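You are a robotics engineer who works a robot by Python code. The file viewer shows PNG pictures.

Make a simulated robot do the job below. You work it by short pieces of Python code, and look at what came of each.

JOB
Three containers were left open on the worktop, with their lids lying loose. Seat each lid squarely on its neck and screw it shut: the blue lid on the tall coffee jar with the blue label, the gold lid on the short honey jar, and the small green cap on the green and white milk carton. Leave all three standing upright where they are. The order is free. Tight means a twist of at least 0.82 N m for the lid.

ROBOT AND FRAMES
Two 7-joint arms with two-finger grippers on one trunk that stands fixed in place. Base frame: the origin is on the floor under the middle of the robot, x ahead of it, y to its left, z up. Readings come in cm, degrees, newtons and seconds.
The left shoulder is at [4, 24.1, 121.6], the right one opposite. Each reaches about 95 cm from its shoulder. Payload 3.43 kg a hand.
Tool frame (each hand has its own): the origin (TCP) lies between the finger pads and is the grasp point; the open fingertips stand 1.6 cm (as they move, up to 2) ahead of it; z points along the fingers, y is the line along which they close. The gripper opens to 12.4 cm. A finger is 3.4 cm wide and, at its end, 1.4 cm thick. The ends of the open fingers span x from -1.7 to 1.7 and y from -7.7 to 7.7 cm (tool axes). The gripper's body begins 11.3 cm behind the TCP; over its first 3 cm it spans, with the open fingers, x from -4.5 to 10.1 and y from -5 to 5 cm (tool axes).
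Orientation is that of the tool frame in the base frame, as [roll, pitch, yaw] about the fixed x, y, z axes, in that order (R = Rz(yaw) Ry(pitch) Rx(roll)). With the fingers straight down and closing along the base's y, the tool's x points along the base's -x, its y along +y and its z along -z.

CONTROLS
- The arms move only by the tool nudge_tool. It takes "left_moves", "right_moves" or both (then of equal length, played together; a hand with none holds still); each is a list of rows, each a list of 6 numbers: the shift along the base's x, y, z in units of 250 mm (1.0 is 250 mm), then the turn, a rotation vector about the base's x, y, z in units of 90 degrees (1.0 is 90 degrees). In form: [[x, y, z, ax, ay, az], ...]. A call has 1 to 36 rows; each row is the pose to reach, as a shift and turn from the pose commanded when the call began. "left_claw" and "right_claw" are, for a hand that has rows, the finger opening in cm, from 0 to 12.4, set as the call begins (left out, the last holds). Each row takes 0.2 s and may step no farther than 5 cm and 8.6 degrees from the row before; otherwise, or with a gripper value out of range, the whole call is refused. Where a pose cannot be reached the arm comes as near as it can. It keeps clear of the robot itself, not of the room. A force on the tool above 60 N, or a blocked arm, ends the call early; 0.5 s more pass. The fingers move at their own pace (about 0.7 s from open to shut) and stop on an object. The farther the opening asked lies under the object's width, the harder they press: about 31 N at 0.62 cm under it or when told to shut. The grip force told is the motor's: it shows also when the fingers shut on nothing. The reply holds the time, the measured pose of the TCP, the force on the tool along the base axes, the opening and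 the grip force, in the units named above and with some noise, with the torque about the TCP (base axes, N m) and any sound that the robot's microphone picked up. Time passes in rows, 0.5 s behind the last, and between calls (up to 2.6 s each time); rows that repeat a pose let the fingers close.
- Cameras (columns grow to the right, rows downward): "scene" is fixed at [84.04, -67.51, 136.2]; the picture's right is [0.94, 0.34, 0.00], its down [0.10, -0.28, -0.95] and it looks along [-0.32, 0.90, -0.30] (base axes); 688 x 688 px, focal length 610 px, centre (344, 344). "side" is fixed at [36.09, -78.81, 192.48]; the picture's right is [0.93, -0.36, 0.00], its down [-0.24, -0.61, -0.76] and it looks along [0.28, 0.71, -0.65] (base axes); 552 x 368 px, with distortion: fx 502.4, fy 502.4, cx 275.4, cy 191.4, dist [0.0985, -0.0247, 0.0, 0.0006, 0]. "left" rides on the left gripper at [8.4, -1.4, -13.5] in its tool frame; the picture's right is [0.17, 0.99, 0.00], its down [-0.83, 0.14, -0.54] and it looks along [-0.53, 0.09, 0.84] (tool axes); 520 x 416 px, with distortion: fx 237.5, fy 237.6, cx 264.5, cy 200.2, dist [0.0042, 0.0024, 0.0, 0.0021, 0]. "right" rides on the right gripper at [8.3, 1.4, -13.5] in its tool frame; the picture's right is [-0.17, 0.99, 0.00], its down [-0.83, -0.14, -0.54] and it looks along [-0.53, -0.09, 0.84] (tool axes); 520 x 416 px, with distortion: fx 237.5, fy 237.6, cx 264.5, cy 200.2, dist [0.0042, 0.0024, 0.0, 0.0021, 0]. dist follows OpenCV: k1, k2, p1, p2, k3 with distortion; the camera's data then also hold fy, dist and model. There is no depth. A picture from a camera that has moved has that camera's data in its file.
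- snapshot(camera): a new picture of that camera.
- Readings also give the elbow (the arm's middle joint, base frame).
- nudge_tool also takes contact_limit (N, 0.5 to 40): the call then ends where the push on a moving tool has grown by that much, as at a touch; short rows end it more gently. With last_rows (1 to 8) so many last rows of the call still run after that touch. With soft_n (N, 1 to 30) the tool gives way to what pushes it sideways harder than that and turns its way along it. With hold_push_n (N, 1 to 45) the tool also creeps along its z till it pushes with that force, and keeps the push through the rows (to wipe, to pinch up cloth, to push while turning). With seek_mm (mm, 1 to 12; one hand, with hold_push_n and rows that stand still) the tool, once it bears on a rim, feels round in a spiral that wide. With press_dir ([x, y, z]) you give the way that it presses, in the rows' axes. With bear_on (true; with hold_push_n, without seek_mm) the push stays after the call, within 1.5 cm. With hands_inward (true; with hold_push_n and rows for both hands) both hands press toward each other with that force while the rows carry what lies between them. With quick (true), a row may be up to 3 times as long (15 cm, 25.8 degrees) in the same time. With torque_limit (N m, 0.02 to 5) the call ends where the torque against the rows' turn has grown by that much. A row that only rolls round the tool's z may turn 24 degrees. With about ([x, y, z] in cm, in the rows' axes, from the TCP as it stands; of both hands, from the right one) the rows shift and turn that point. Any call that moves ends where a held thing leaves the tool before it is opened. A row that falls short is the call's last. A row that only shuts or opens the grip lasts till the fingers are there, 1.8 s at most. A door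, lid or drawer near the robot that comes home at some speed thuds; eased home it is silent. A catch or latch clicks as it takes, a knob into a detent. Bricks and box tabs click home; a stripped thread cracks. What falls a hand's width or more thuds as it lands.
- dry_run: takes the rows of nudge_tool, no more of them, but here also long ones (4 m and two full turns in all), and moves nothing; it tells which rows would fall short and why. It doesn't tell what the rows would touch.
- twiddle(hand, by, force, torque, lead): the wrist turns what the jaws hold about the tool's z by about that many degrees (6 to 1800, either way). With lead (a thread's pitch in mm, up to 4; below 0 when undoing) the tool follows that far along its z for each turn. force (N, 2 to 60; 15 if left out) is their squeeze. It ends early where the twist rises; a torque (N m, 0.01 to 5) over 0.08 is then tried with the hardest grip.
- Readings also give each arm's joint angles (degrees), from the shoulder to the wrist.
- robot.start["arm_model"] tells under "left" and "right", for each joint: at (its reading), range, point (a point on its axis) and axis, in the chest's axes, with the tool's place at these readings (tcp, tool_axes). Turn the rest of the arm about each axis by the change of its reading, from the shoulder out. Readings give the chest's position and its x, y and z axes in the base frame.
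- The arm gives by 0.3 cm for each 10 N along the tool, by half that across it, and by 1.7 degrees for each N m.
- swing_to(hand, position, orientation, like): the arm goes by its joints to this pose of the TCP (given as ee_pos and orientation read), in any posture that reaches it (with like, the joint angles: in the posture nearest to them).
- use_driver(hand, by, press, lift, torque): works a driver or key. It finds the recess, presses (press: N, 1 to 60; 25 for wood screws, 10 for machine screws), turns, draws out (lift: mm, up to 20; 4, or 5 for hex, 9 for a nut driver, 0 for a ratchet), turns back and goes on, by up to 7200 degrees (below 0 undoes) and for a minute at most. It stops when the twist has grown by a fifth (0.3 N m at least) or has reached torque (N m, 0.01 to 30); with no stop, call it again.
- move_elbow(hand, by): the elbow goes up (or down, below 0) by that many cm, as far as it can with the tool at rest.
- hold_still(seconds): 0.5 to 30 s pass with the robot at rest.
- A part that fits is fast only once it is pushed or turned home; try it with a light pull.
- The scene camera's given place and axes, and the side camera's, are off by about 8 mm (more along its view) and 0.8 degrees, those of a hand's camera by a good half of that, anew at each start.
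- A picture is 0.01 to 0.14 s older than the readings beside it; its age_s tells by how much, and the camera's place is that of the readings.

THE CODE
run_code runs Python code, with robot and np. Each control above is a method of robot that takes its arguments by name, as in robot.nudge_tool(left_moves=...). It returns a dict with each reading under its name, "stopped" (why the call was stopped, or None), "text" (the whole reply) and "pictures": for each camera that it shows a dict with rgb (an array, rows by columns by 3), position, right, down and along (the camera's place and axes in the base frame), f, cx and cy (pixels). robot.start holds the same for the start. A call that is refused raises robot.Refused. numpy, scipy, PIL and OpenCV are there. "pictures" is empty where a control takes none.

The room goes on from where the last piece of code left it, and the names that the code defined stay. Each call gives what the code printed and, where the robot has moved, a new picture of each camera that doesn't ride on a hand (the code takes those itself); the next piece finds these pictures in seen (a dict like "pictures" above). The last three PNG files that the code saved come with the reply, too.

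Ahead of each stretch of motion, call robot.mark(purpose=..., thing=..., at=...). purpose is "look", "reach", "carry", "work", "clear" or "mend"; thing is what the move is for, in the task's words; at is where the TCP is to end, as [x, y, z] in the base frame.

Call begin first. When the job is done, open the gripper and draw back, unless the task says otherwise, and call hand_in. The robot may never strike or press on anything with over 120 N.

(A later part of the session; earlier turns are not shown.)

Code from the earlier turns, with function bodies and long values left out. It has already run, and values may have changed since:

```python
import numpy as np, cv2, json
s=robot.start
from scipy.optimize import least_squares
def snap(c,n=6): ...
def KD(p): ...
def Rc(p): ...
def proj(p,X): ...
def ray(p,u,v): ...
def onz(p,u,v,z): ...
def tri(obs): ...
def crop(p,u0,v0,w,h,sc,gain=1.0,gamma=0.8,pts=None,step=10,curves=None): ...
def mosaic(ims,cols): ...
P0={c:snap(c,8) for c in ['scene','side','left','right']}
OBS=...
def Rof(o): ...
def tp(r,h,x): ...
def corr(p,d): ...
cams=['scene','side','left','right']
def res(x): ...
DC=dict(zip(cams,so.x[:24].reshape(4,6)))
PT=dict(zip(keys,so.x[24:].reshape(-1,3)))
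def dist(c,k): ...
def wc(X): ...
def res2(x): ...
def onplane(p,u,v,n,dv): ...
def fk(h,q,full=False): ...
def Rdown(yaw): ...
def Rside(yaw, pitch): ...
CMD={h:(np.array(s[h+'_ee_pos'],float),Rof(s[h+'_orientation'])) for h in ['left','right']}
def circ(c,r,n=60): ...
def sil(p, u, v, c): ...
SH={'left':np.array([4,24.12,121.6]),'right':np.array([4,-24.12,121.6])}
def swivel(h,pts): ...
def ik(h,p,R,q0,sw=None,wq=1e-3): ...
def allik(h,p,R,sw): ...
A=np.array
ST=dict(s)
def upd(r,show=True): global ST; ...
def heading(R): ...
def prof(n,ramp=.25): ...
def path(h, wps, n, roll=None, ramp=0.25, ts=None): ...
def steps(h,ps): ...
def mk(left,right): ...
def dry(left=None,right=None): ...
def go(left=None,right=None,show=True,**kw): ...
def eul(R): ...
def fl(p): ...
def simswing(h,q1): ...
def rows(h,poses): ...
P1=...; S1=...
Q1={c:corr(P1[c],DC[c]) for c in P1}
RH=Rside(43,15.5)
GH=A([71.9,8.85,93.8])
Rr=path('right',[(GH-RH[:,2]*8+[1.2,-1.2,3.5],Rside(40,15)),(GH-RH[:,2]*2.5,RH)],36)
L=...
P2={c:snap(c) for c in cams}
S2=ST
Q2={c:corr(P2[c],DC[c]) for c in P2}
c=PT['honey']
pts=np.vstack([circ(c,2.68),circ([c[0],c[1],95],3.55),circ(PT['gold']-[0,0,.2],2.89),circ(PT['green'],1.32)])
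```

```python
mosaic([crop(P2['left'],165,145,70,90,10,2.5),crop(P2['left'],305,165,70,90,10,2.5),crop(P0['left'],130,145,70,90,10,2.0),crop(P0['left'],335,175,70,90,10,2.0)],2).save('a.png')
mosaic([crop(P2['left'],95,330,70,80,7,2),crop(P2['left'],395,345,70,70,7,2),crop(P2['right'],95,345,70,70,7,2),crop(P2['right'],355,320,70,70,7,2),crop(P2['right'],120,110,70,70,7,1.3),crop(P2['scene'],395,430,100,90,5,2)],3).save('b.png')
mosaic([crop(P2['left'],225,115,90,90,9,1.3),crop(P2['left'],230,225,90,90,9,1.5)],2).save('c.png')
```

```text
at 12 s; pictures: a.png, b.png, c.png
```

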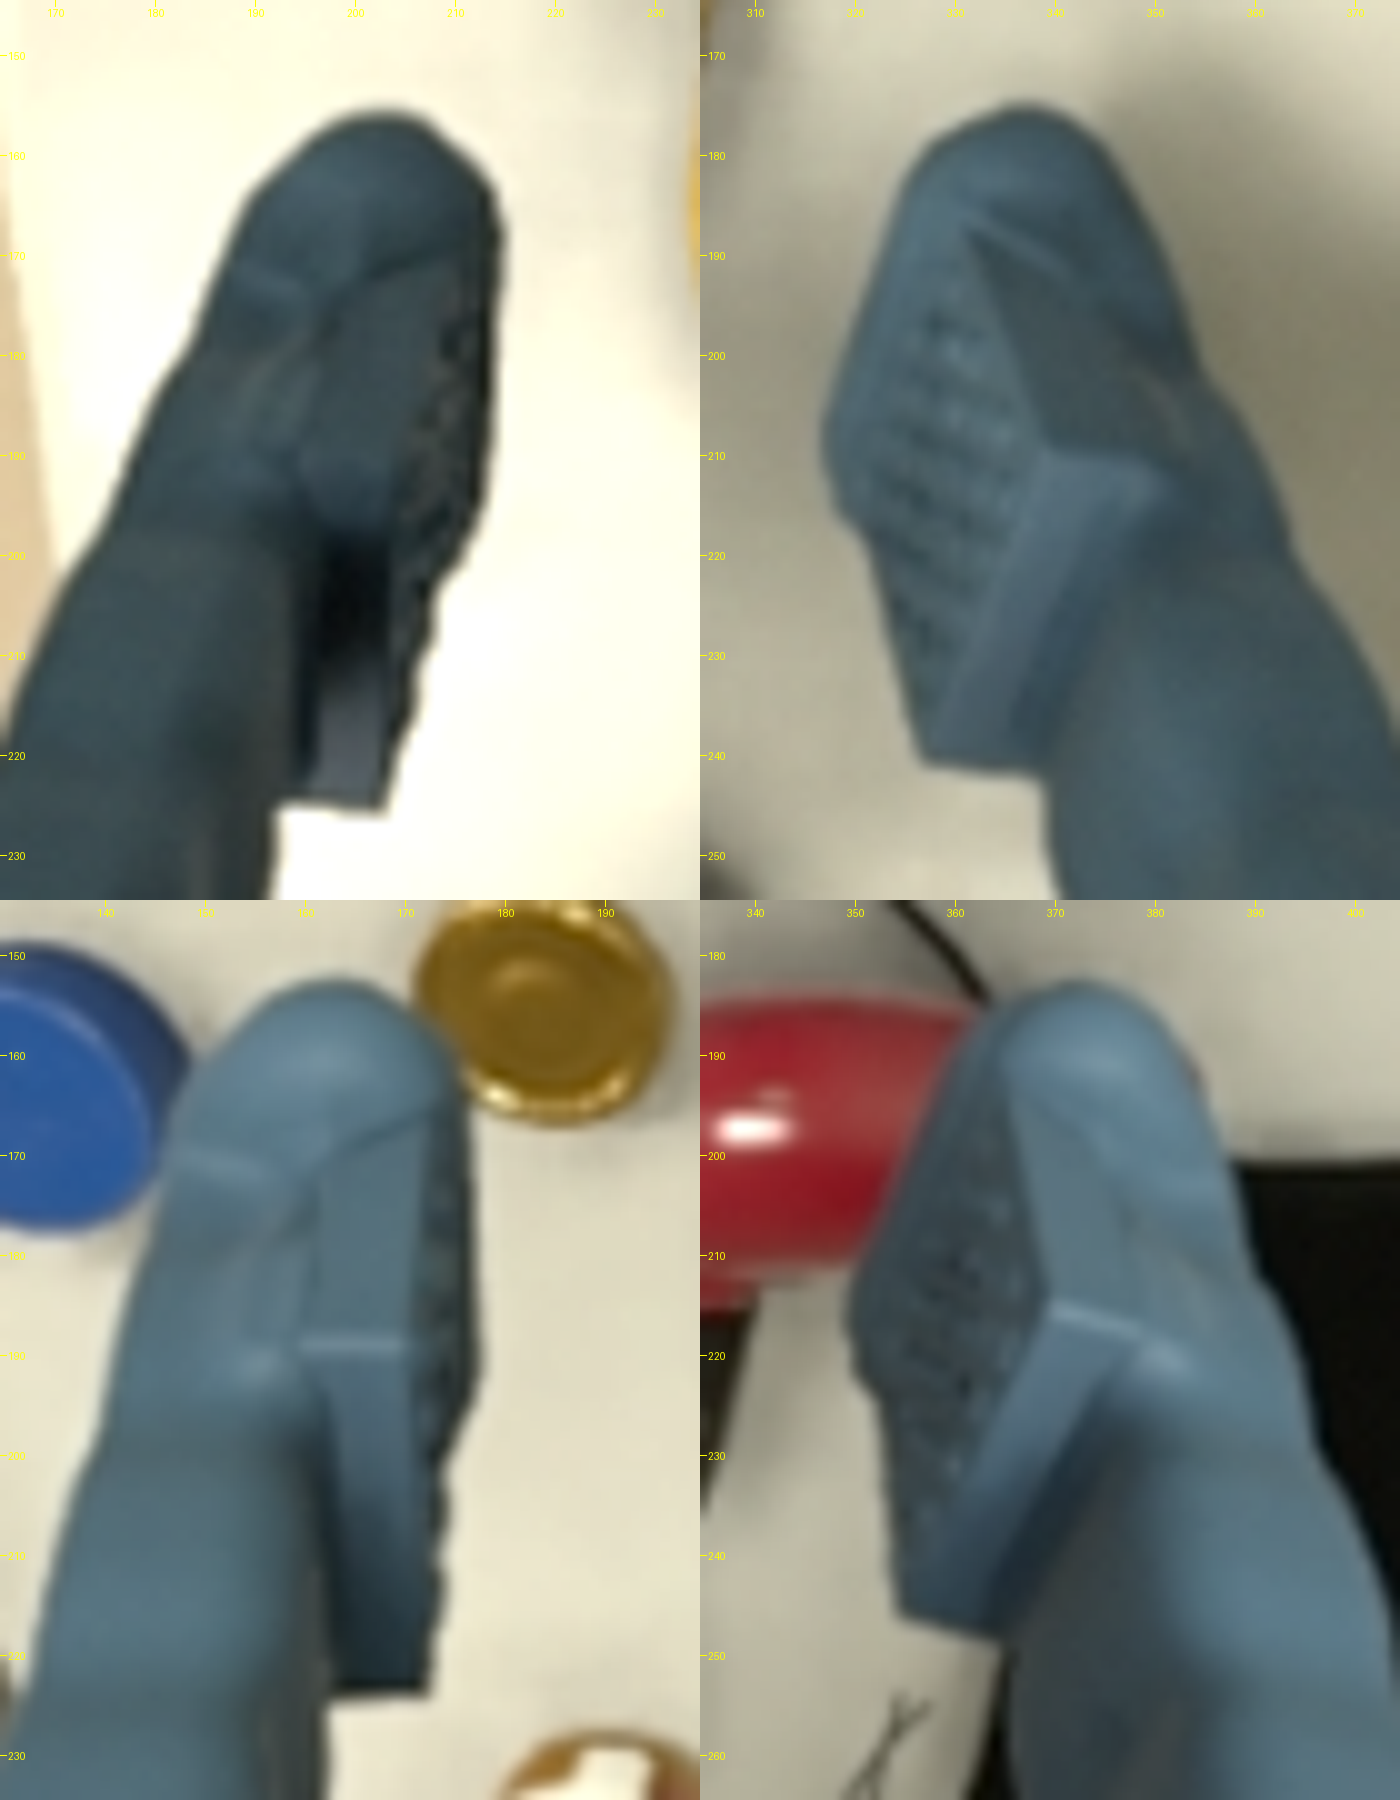

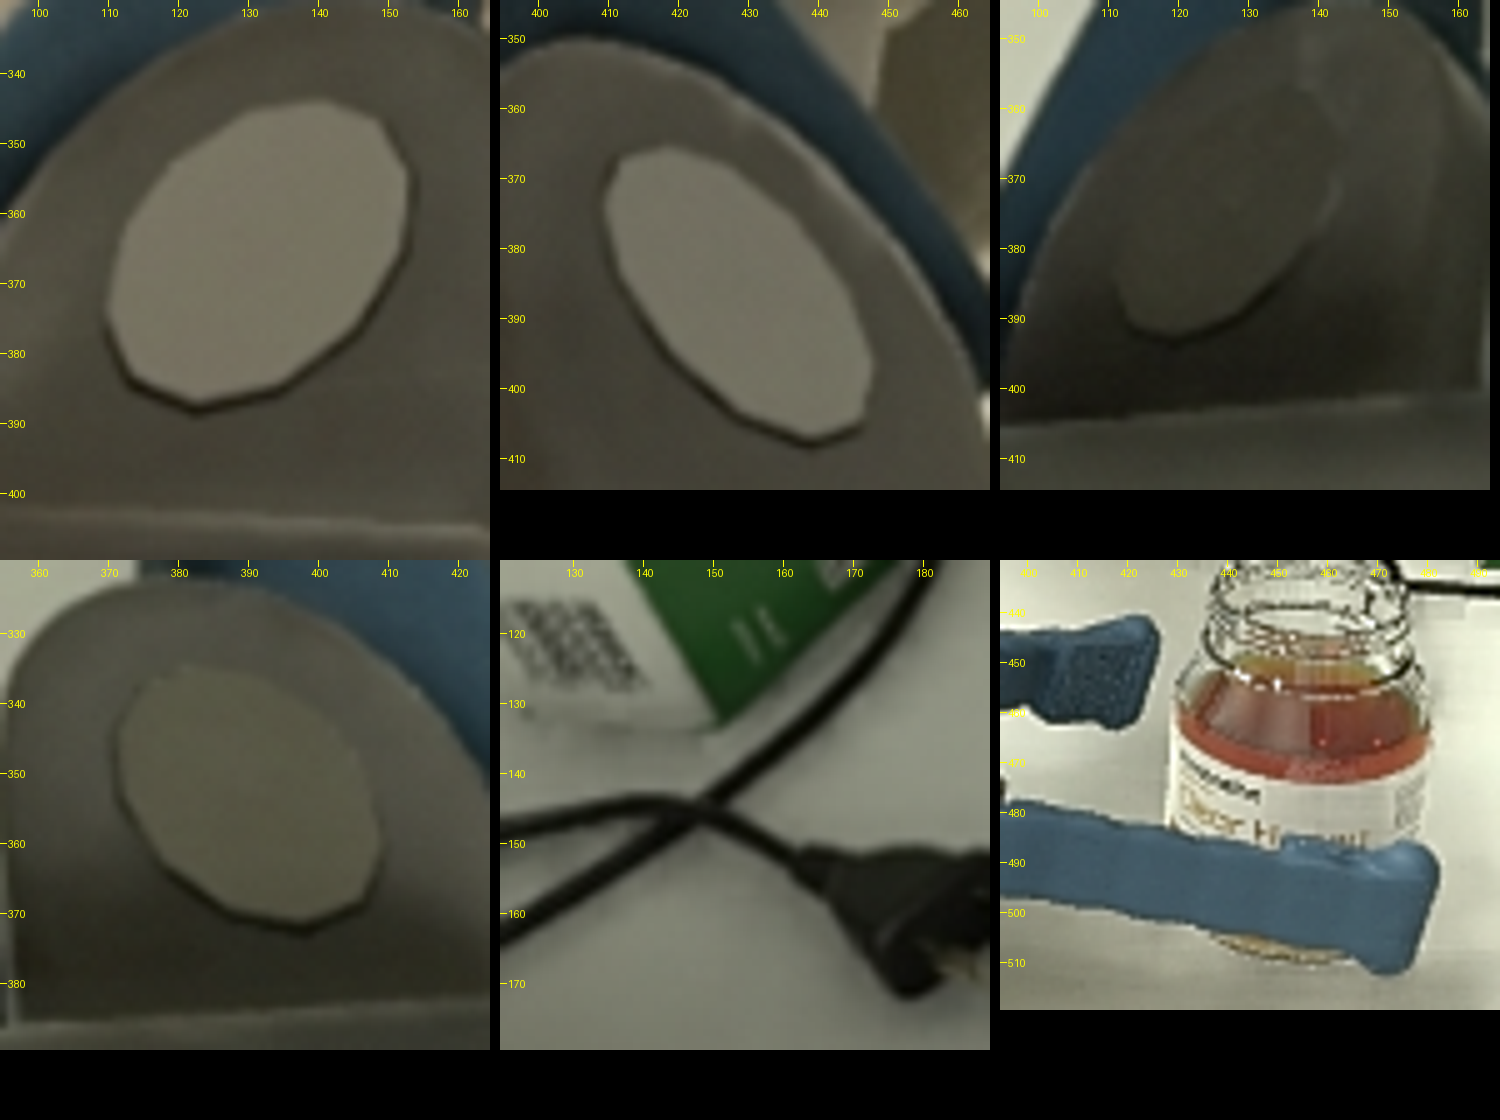

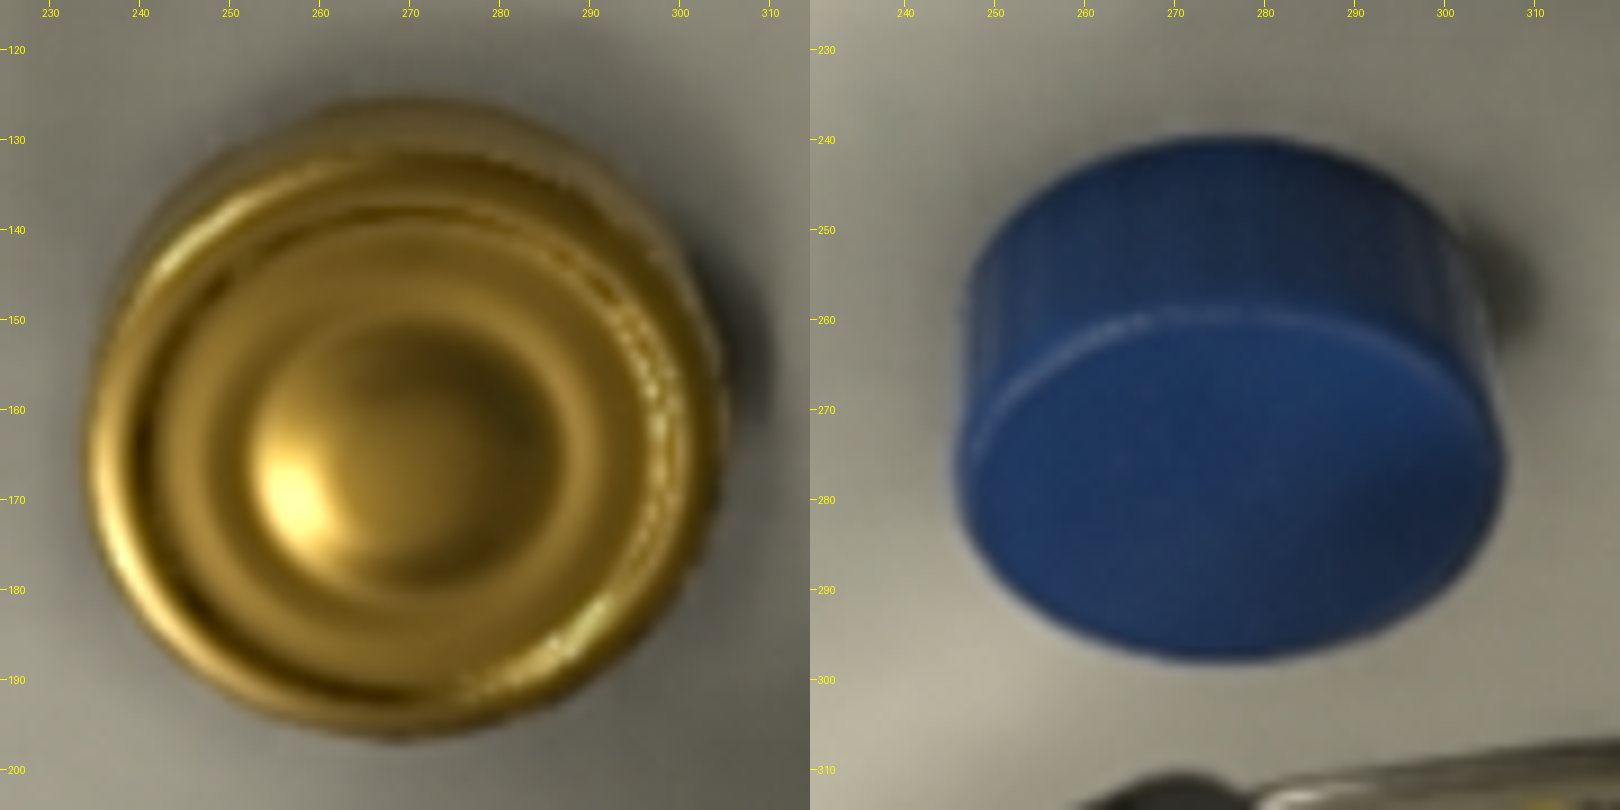

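```python
VIEWS={('0',c):(P0[c],s) for c in cams}
VIEWS[('1','right')]=(P1['right'],S1);VIEWS[('2','right')]=(P2['right'],S2);VIEWS[('2','left')]=(P2['left'],S2)
OB=[(('0',c),k,uv) for k,o in OBS.items() for c,uv in o.items()]
OB+=[(('1','right'),'E',(77.7,239.7)),(('1','right'),'cross',(75.8,253.8)),(('2','right'),'E',(151,133.2)),(('2','right'),'cross',(147.8,145.3)),(('2','left'),'gold',(269.6,165.9))]
# rim points: (view,name,dz,[uv...])
RIM=[(('1','right'),'coffee',0,[(230.5,102.5),(244,108.8),(265,105.4),(281.2,93.5),(265,86.7),(247,90.2)]),
(('2','right'),'honey',0,[(200,129),(228,144.5),(262,138),(287,113),(256,97.3),(222,106.5)]),
(('2','left'),'blue',-.1,[(245.5,277),(254,291.8),(275.5,298.2),(297,291.5),(306.6,276.5)]),
(('2','left'),'gold',-.2,[(233.4,165),(244,187.8),(269,196.9),(294.5,187),(304.7,168)])]
RAD0={'coffee':2.98,'honey':2.66,'blue':3.175,'gold':2.89}
TF=[('left','p12',(1,-1),(170.3,188.8)),('left','p12',(-1,-1),(172.5,224.2)),('left','p12',(1,1),(369.3,215)),('left','p12',(-1,1),(354.2,246.2)),
('left','p7',(-1,-1),(203.2,226)),('left','p7',(1,1),(339.3,209.4)),('left','p7',(-1,1),(326.6,241)),
('right','p12',(1,-1),(167.7,219.6)),('right','p12',(-1,-1),(182.6,249.1)),('right','p12',(1,1),(355.4,192.2)),('right','p12',(-1,1),(353.8,225.7)),
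('left','h',(1,-1),(131.3,365.5)),('left','h',(1,1),(428.4,386)),('right','h',(1,-1),(127.3,374.3)),('right','h',(1,1),(390.2,352.8))]
TS=[('scene',s,'right','tip',(0,-1),(64.3,210.5)),('scene',s,'right','tip',(0,1),(132.3,200.6)),('scene',s,'left','tip',(0,-1),(186,206.5)),('scene',s,'left','tip',(0,1),(221.3,200.3)),
('scene',S1,'right','tip',(0,-1),(456.5,413.8)),('scene',S1,'right','tip',(0,1),(484.6,469.5)),('scene',S2,'right','tip',(0,-1),(419.5,452)),('scene',S2,'right','tip',(0,1),(474.3,499.3)),
('scene',s,'right','p12',(1,1),(115.4,174.6)),('scene',s,'left','p12',(1,1),(209.8,181)),('scene',S1,'right','p12',(1,-1),(436,405.3)),('scene',S1,'right','p12',(-1,-1),(431.7,423)),('side',S1,'right','tip',(0,-1),(290.3,223.5))]
def bundle():
    global DC,PT,RAD,TL,DV
    hv=[v for v in VIEWS if v[1] in SH];keys=list(PT);rk=list(RAD0)
    def un(x):
        i=24;d=dict(zip(cams,x[:24].reshape(4,6)));dv=dict(zip(hv,x[i:i+6*len(hv)].reshape(-1,6)));i+=6*len(hv)
        X=dict(zip(keys,x[i:i+3*len(keys)].reshape(-1,3)));i+=3*len(keys);rad=dict(zip(rk,x[i:i+len(rk)]));t=x[i+len(rk):]
        T={'p12':t[:3],'p7':np.r_[t[0],t[3:5]],'h':t[5:8],'tip':np.r_[0,t[8:10]]};return d,dv,X,rad,T
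    def f(x):
        d,dv,X,rad,T=un(x);o=[]
        for i,c in enumerate(cams): o+=list(d[c]/((1 if i<2 else .55)*A([.5,.5,.9,.5,.5,.5])))
        Qc={v:corr(p,d[v[1]]) for v,(p,_) in VIEWS.items()};Q=dict(Qc)
        for v in hv: o+=list(dv[v]/A([.06]*3+[.08]*3));Q[v]=corr(Qc[v],dv[v])
        for v,k,uv in OB: o+=list((proj(Q[v],X[k])[0]-uv)/.5)
        for v,k,dz,uvs in RIM:
            sc=Q[v]['f']/np.linalg.norm(X[k]-Q[v]['position'])
            for uv in uvs: o.append((np.linalg.norm(onz(Q[v],*uv,X[k][2]+dz)[:2]-X[k][:2])-rad[k])*sc/.8)
        for k in rk:o.append((rad[k]-RAD0[k])/.04)
        for h,k,sg,uv in TF: o+=list((proj(Qc[('0',h)],tp(s,h,T[k]*[sg[0],sg[1],1]))[0]-uv)/.6)
        for c,S,h,k,sg,uv in TS: o+=list((proj(Q[('0',c)],tp(S,h,T[k]*[sg[0],sg[1],1]))[0]-uv)/.9)
        o.append((T['tip'][2]-1.0)/.1)
        return A(o)
    x0=np.r_[np.concatenate([DC[c] for c in cams]),np.zeros(6*len(hv)),np.concatenate([PT[k] for k in keys]),[RAD0[k] for k in rk],[1.2,5.6,-1.7,3.8,-1.3,1.5,3.5,-10.3,6.95,1]]
    so=least_squares(f,x0,loss='soft_l1',f_scale=2);DC,DV,PT,RAD,TL=un(so.x);sd=un(np.sqrt(np.diag(np.linalg.inv(so.jac.T@so.jac))))
    print('cost',so.cost,len(so.fun),np.abs(so.fun).max())
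    for c in cams: print(c,DC[c].round(2),sd[0][c].round(2))
    for v in hv: print(v,DV[v].round(2))
    for k in keys: print(k,PT[k].round(2),sd[2][k].round(2))
    print({k:round(v,3) for k,v in RAD.items()},{k:v.round(2) for k,v in TL.items()})
bundle()
```

```text
cost 33.49734678046498 245 2.0453573148053565
scene [-0.46 -0.07  0.78 -0.04  0.29  0.54] [0.19 0.16 0.1  0.11 0.13 0.09]
side [-0.21 -0.22 -0.76 -0.19 -0.2  -0.13] [0.41 0.4  0.31 0.16 0.17 0.15]
left [-0.17 -0.26  0.47  0.19 -0.01 -0.56] [0.03 0.06 0.1  0.12 0.11 0.1 ]
right [ 0.19 -0.43 -0.4   0.13 -0.05 -0.27] [0.03 0.06 0.1  0.11 0.09 0.1 ]
('0', 'left') [-0.03  0.03 -0.01  0.04  0.06  0.03]
('0', 'right') [ 0.02  0.05 -0.    0.09 -0.04 -0.04]
('1', 'right') [-0.02 -0.   -0.01 -0.01  0.03  0.01]
('2', 'right') [-0.03  0.03 -0.01 -0.02  0.02 -0.01]
('2', 'left') [-0.07 -0.02  0.02 -0.03  0.04  0.  ]
green [43.11 13.14 90.96] [0.08 0.11 0.13]
gold [47.52  3.08 91.19] [0.06 0.07 0.09]
blue [53.17 -7.67 92.38] [0.07 0.07 0.08]
honey [72.04  8.88 99.52] [0.07 0.09 0.08]
coffee [ 89.61   3.   106.25] [0.08 0.1  0.08]
spout [ 77.19  36.71 110.4 ] [0.1  0.16 0.11]
A [ 74.07  32.53 109.21] [0.1  0.15 0.1 ]
B [ 72.04  37.8  109.27] [0.1  0.16 0.1 ]
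C [ 80.33  40.95 109.26] [0.11 0.17 0.11]
D [ 82.39  35.66 109.18] [0.11 0.16 0.1 ]
E [74.29 32.78 90.05] [0.09 0.17 0.12]
flap [ 73.02  35.25 106.43] [0.1  0.15 0.11]
cross [72.09 30.02 90.3 ] [0.1  0.2  0.15]
{'coffee': np.float64(2.96), 'honey': np.float64(2.611), 'blue': np.float64(3.171), 'gold': np.float64(2.913)} {'p12': array([ 1.2 ,  5.47, -2.28]), 'p7': array([ 1.2 ,  3.76, -2.11]), 'h': array([  1.48,   3.71, -10.47]), 'tip': array([0.  , 6.99, 0.97])}
at 12 s; pictures: none, as the robot has not moved
```

```python
ZT=89.87
Q2={c:corr(P2[c],DC[c]) for c in P2}
g=onz(Q2['left'],269.6,165.9,PT['gold'][2]);print(g)
GH=A([PT['honey'][0],PT['honey'][1],93.9])+RH[:,2]*0.3
GG=A([g[0],g[1],92.05])
robot.mark(purpose='reach',thing='gold lid and honey jar',at=fl(GG))
r=go(path('left',[(GG,Rdown(105))],8),path('right',[(GH,RH)],8),contact_limit=4)
def look(cs=cams,n=6):
    P={c:snap(c,n) for c in cs};return P,{c:corr(P[c],DC[c]) for c in P}
P3,Q3=look();S3=ST
crop(P3['left'],170,110,200,150,7,1.5,pts=proj(Q3['left'],circ(np.r_[CMD['left'][0][:2],PT['gold'][2]-.2],2.91))).save('a.png')
crop(P3['right'],140,80,260,200,5,1.5,pts=proj(Q3['right'],circ(PT['honey'],2.61))).save('b.png')
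print(GG,GH)
```

```text
[47.61242377  3.15854711 91.18747035]
time: 14.4
left_ee_pos: [47.7, 3.44, 92.27]
left_orientation: [-179.8, -0.1, 104.9]
left_contact_force: [0.0, 0.5, 0.8]
left_wrist_torque: [-0.01, -0.02, 0.02]
left_width: 7.56
left_grip_force: 0.0
left_joint angles: [72.8, 21.8, -76.8, 102.6, -147.4, 124.0, 139.4]
left_elbow: [37.83, 34.93, 112.17]
right_ee_pos: [72.2, 9.18, 93.82]
right_orientation: [-179.5, -74.6, 42.8]
right_contact_force: [0.4, -0.6, -0.1]
right_wrist_torque: [-0.02, 0.0, -0.01]
right_width: 12.4
right_grip_force: 0.0
right_joint angles: [64.6, 20.4, -85.6, 79.6, 6.8, -20.3, -105.6]
right_elbow: [36.19, -34.17, 106.75]
left joints allow a turn about the tool's z of: [330.0, -40.0]
right joints allow a turn about the tool's z of: [220.0, -170.0]
[47.61242377  3.15854711 92.05      ] [72.25114086  9.07910313 93.81982849]
at 14 s; pictures: scene, side, a.png, b.png
```

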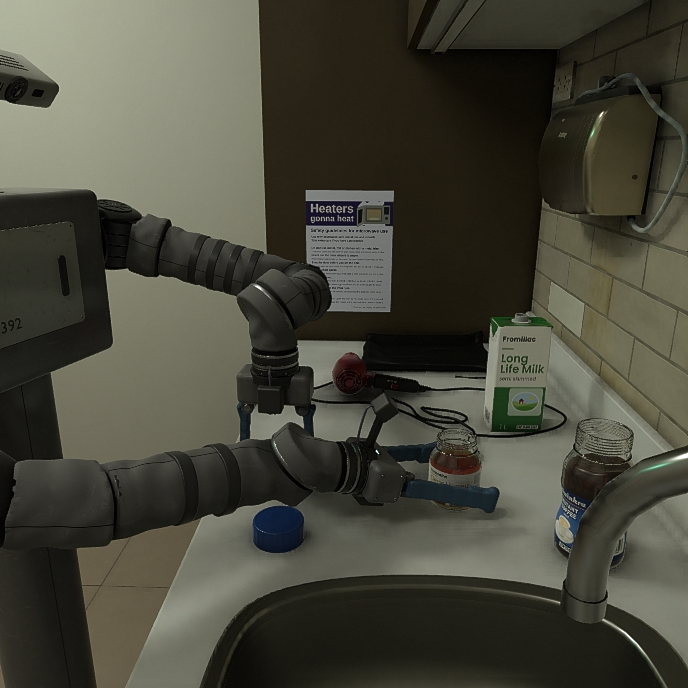

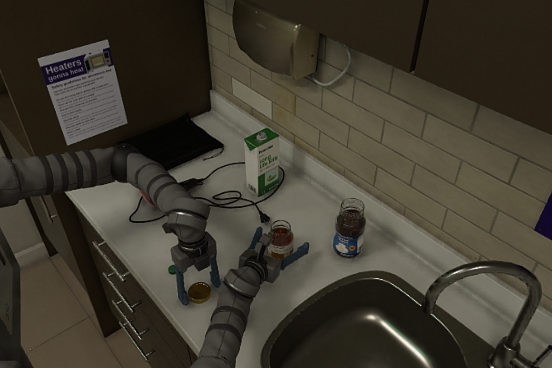

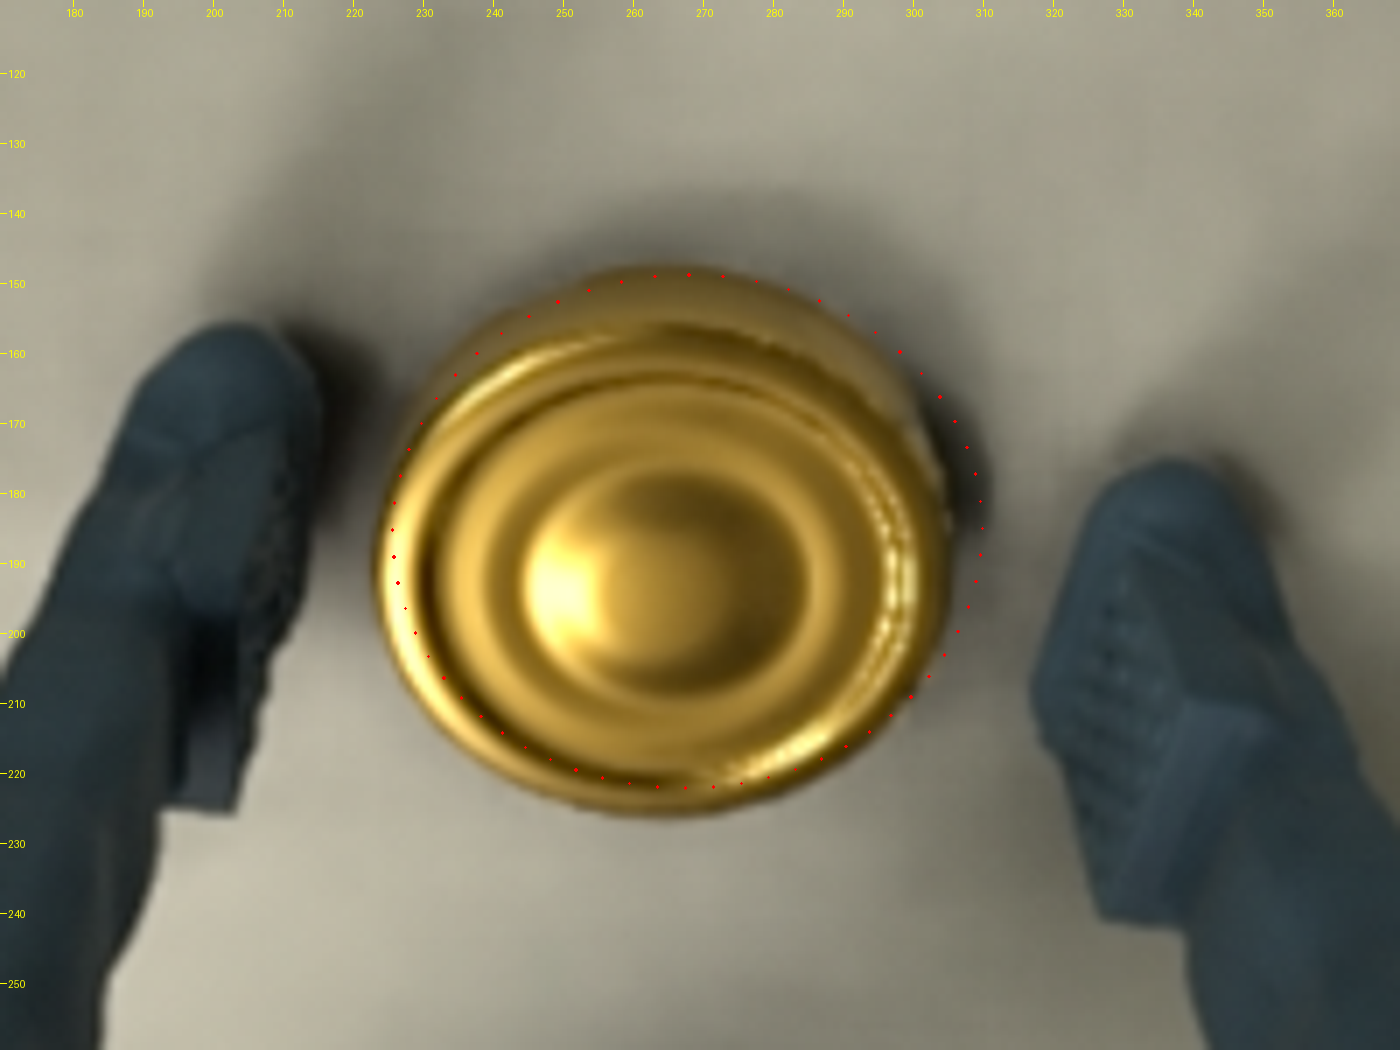

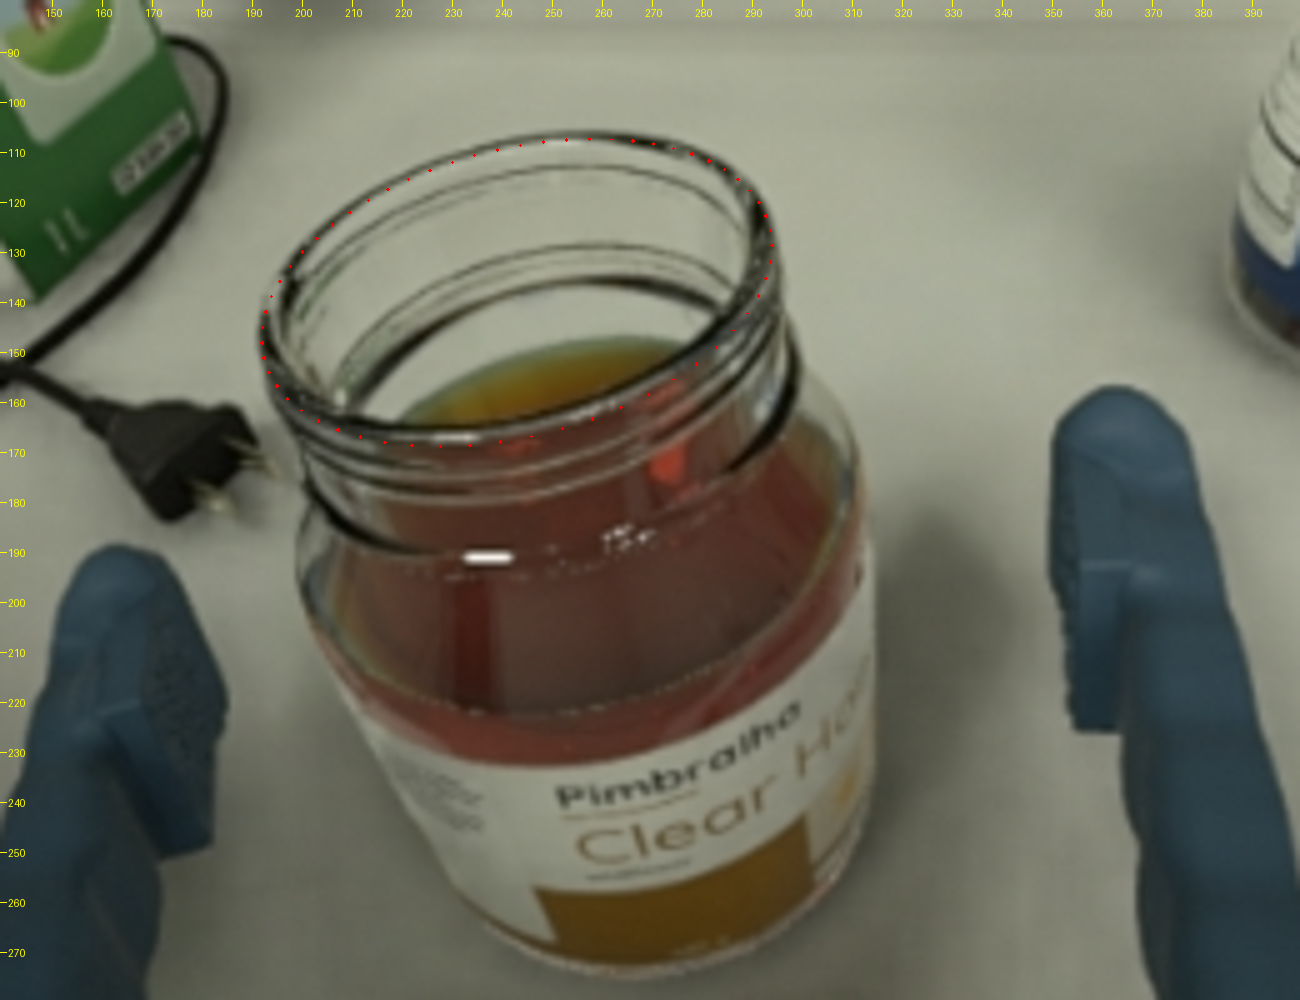

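```python
MOUNT={}
for h in SH:
    R=Rof(s[h+'_orientation']);p=P0[h];MOUNT[h]=(R.T@(p['position']-A(s[h+'_ee_pos'])),R.T@Rc(p).T)
def pose_from(p,h):
    R=Rc(p).T@MOUNT[h][1].T;return p['position']-R@MOUNT[h][0],R
Pn,Qn=look(['left','right'])
for h in SH: print(pose_from(P3[h],h)[0],pose_from(Pn[h],h)[0],pose_from(P2[h],h)[0])
g3=onz(Q3['left'],264.2,194.0,PT['gold'][2]);print(g3)
GG=A([g3[0],g3[1],92.05])
robot.mark(purpose='reach',thing='gold lid and honey jar',at=fl(GG))
L=path('left',[(GG,CMD['left'][1])],2);L+=[L[-1]]*3
r=go(L,[CMD['right']]*5,right_claw=0)
P4,Q4=look();S4=ST
crop(P4['left'],170,110,200,150,6,1.5,pts=proj(Q4['left'],circ(np.r_[CMD['left'][0][:2],PT['gold'][2]-.2],2.91))).save('a.png')
crop(P4['right'],140,80,260,200,5,1.5,pts=proj(Q4['right'],circ(PT['honey'],2.61))).save('b.png')
```

```text
[47.76011163  3.47915132 92.21494018] [47.76011163  3.47915132 92.21494018] [47.6099556   2.82313613 95.54103157]
[72.23864936  8.95486419 93.97931552] [72.23864936  8.95486419 93.97931552] [70.4036577   6.98530791 94.64432502]
[47.59815526  3.07843207 91.18747035]
time: 16.0
left_ee_pos: [47.46, 2.95, 91.9]
left_orientation: [-179.9, -0.1, 104.9]
left_contact_force: [-0.5, -1.0, -0.3]
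left_mean force: [-0.01, 0.36, 0.31]
left_wrist_torque: [-0.02, -0.03, -0.03]
left_width: 7.56
left_grip_force: 0.3
left_joint angles: [72.6, 21.3, -77.0, 102.6, -147.6, 123.9, 139.9]
left_elbow: [37.78, 34.79, 111.9]
right_ee_pos: [72.19, 9.21, 93.83]
right_orientation: [-179.9, -74.6, 43.1]
right_contact_force: [-0.3, 0.1, 0.7]
right_mean force: [-0.07, 0.24, 0.0]
right_wrist_torque: [0.01, 0.0, -0.01]
right_width: 6.6
right_grip_force: 30.8
right_joint angles: [64.6, 20.4, -85.6, 79.6, 6.7, -20.4, -105.6]
right_elbow: [36.19, -34.17, 106.75]
left joints allow a turn about the tool's z of: [330.0, -40.0]
right joints allow a turn about the tool's z of: [220.0, -170.0]
at 16 s; pictures: scene, side, a.png, b.png
```

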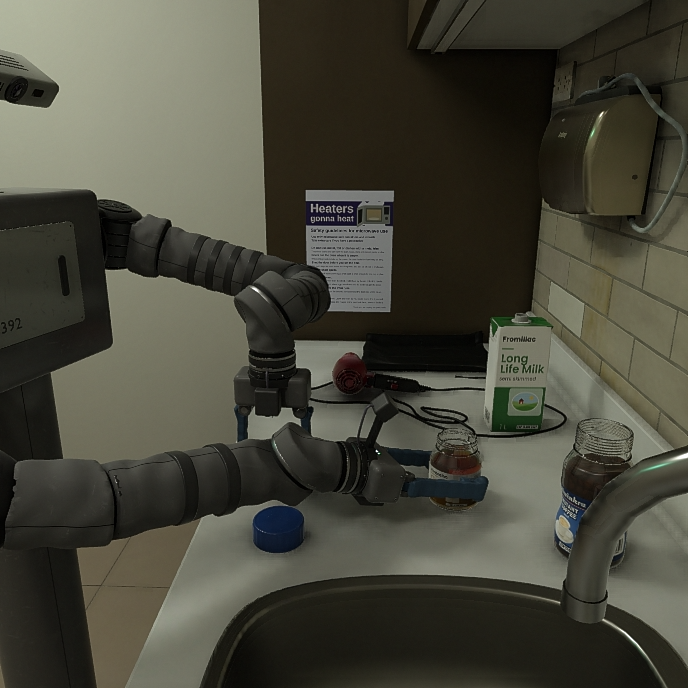

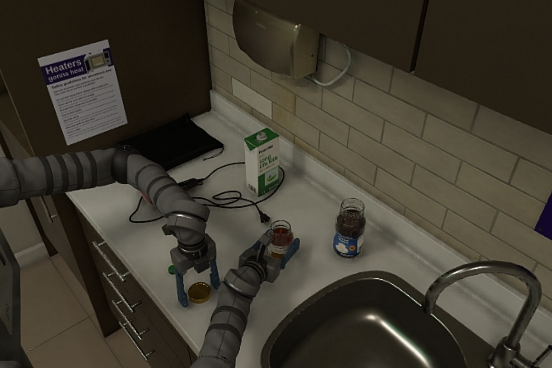

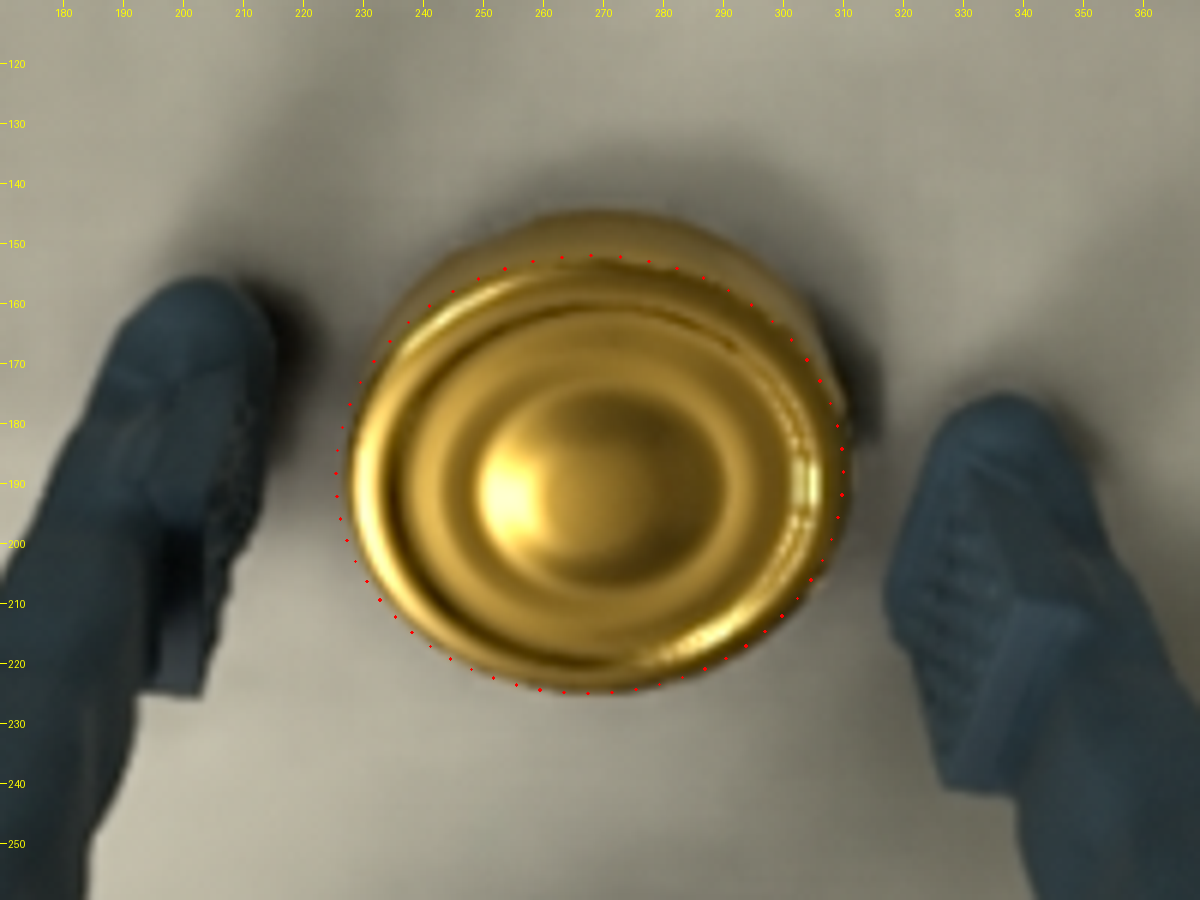

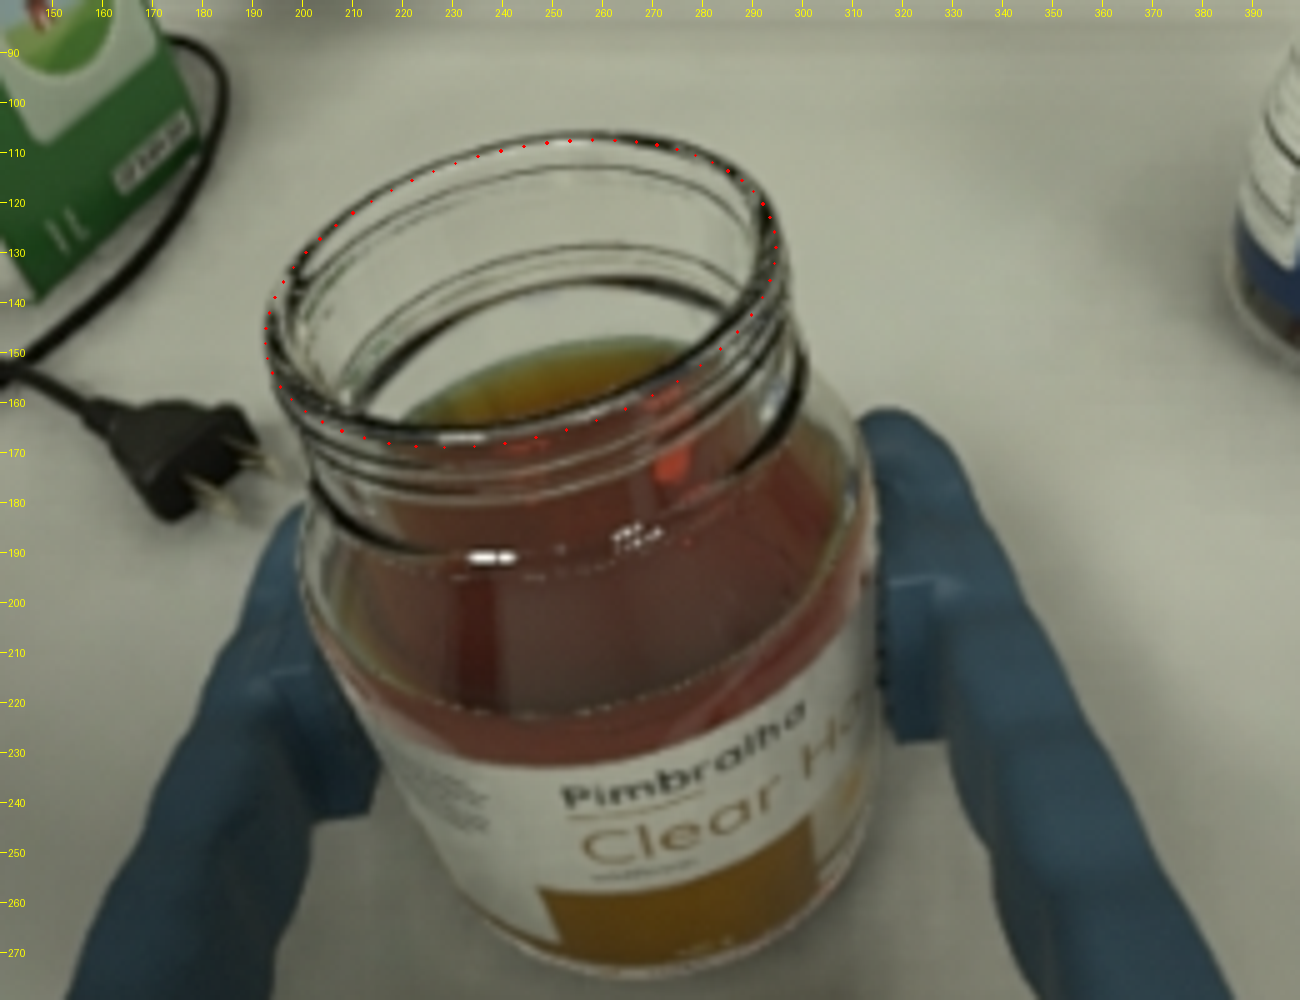

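```python
HOME_H=CMD['right']
r=go([CMD['left']],None,left_claw=0)
P5,Q5=look(['left']);S5=ST
crop(P5['left'],170,110,200,150,6,1.5,pts=proj(Q5['left'],circ(np.r_[CMD['left'][0][:2],PT['gold'][2]-.2],2.91))).save('a.png')
for d in [0,2,4]:
    W=PT['honey']+A([-d,-0.1*d,0])
    L=path('left',[(CMD['left'][0]+[0.5,1,8],Rdown(110)),(W+[-10,5,7],Rdown(140)),(W+[0,0,3.2],Rdown(160))],18)
    L+=[(W+[0,0,1],Rdown(160-20*i)) for i in range(17)]
    print(d);dry(L)
```

```text
time: 17.2
left_ee_pos: [47.48, 2.96, 91.92]
left_orientation: [-179.7, 0.0, 105.1]
left_contact_force: [0.5, 0.1, 2.5]
left_mean force: [0.46, 0.27, 1.48]
left_wrist_torque: [0.01, 0.05, 0.0]
left_width: 5.8
left_grip_force: 30.2
left_joint angles: [72.6, 21.3, -76.9, 102.5, -147.6, 124.0, 140.1]
left_elbow: [37.78, 34.79, 111.9]
right_ee_pos: [72.19, 9.21, 93.83]
right_orientation: [-179.9, -74.6, 43.1]
right_contact_force: [0.0, -0.1, 0.5]
right_mean force: [-0.17, 0.33, 0.02]
right_wrist_torque: [-0.03, 0.0, -0.03]
right_width: 6.6
right_grip_force: 30.9
right_joint angles: [64.6, 20.4, -85.6, 79.5, 6.7, -20.4, -105.6]
right_elbow: [36.19, -34.17, 106.75]
left joints allow a turn about the tool's z of: [330.0, -40.0]
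0
left 35 (np.float64(3.36), np.float64(20.0))
every row is in reach
2
left 35 (np.float64(3.14), np.float64(20.0))
every row is in reach
4
left 35 (np.float64(2.96), np.float64(20.0))
every row is in reach
at 17 s; pictures: scene, side, a.png
```

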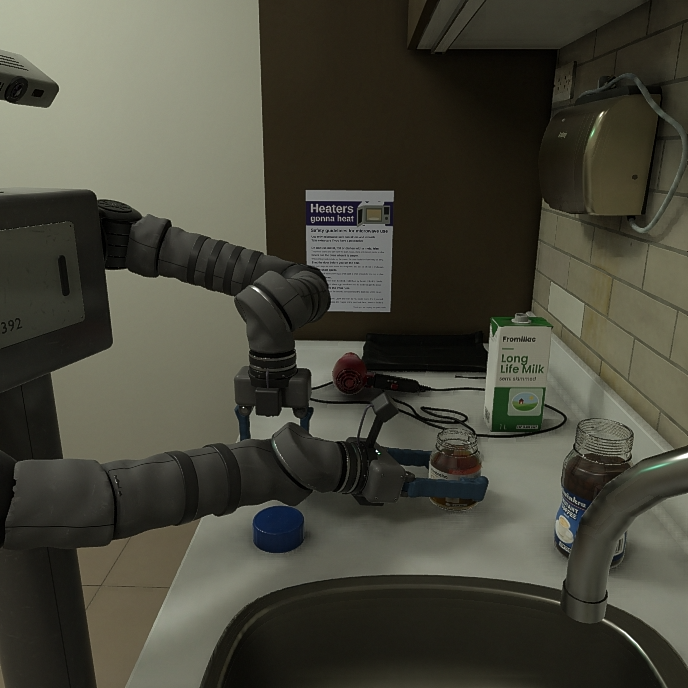

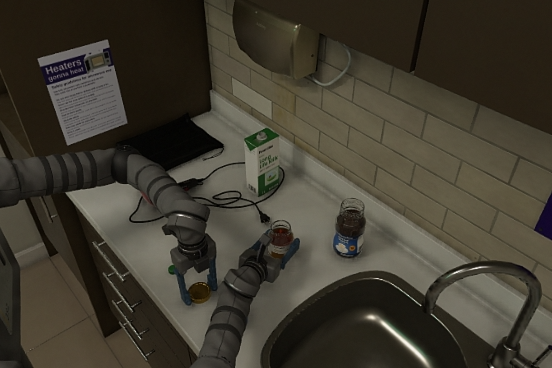

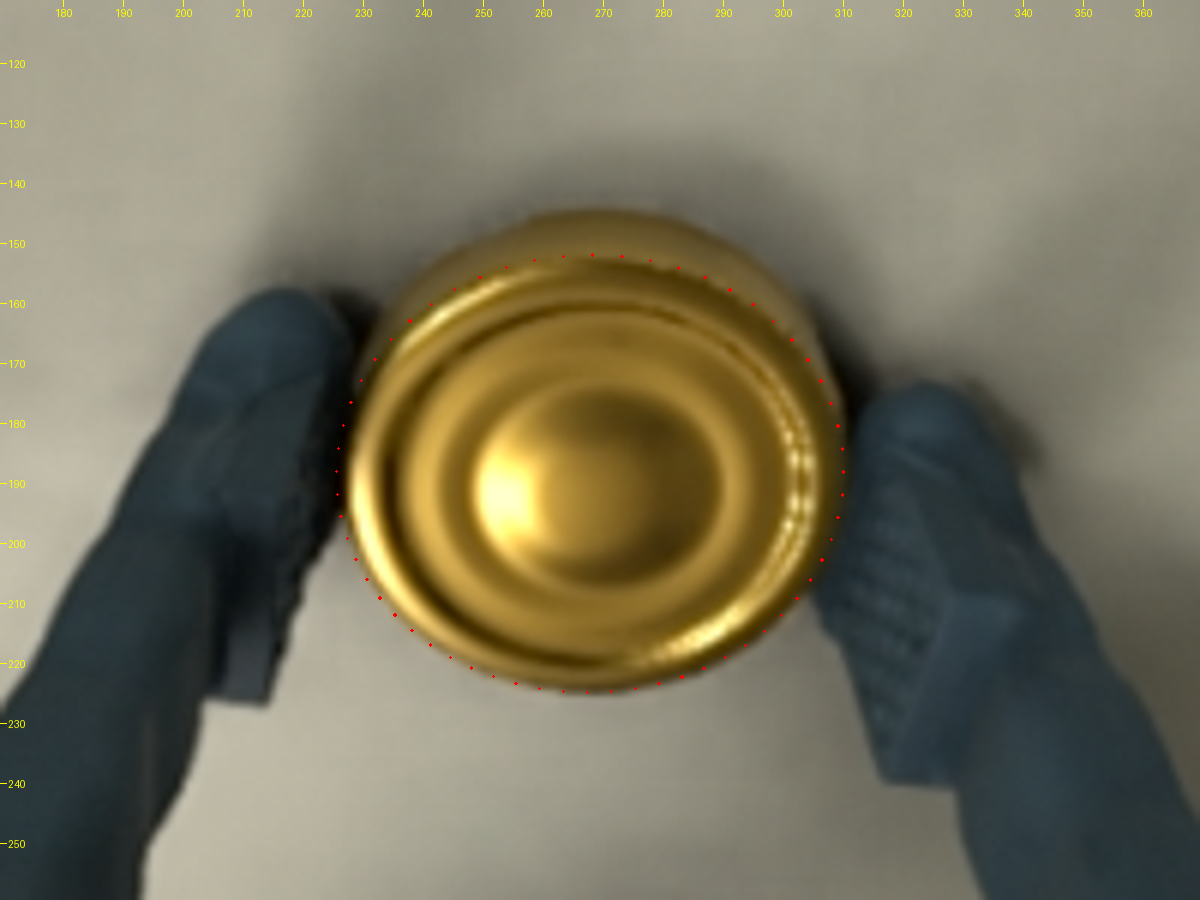

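```python
W=PT['honey']
L=path('left',[(CMD['left'][0]+[0.8,1.5,7],Rdown(110)),(W+[-10,4.5,5.5],Rdown(140)),(W+[0,0,3.0],Rdown(160))],20)
for d in [.5,1,1.5]: dry(L+[(W+[d,0,1],Rdown(160))])
robot.mark(purpose='carry',thing='gold lid',at=fl(W+[0,0,1.3]))
r=go(L)
P6,Q6=look();S6=ST
crop(P6['left'],170,110,200,150,6,1.5,pts=proj(Q6['left'],circ(PT['honey'],2.61))).save('a.png')
crop(P6['right'],140,30,220,190,6,1.5,pts=proj(Q6['right'],np.vstack([circ(PT['honey'],2.61),circ(PT['honey']+[0,0,.95],2.91)]))).save('b.png')
crop(P6['scene'],410,385,100,90,11,1.5,pts=proj(Q6['scene'],np.vstack([circ(PT['honey'],2.61),circ(PT['honey']+[0,0,.95],2.91)]))).save('c.png')
print(pose_from(P6['left'],'left')[0])
```

```text
left 21 (np.float64(2.75), np.float64(4.43))
every row is in reach
left 21 (np.float64(2.75), np.float64(4.43))
left hand would fall short: row 21 (row 21: the arm is stretched; short by 1.1 cm and 0.0 degrees; no clear posture reaches the last pose from here; it does with the tool turned by [-5.0, -14.0, 0.0] degrees about the base axes)
left 21 (np.float64(2.75), np.float64(4.43))
left hand would fall short: row 21 (row 21: the arm is stretched; short by 1.6 cm and 0.0 degrees; no clear posture reaches the last pose from here; it does with the tool turned by [-5.0, -14.0, 0.0] degrees about the base axes)
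time: 21.7
left_ee_pos: [71.92, 8.87, 102.59]
left_orientation: [179.6, -0.1, 160.0]
left_contact_force: [0.2, -0.2, -0.7]
left_wrist_torque: [0.02, 0.0, -0.01]
left_width: 5.8
left_grip_force: 30.7
left_joint angles: [92.1, -3.4, -75.2, 20.5, -144.3, 119.8, 142.5]
left_elbow: [40.29, 19.05, 123.79]
right_ee_pos: [72.2, 9.23, 93.83]
right_orientation: [-179.9, -74.6, 43.1]
right_contact_force: [0.4, 0.5, -0.9]
right_wrist_torque: [0.02, -0.01, -0.02]
right_width: 6.6
right_grip_force: 31.1
right_joint angles: [64.5, 20.4, -85.5, 79.5, 6.7, -20.4, -105.6]
right_elbow: [36.38, -34.09, 106.67]
left joints allow a turn about the tool's z of: [320.0, -30.0]
[ 71.99999433   9.02144431 102.58069837]
at 22 s; pictures: scene, side, a.png, b.png, c.png
```

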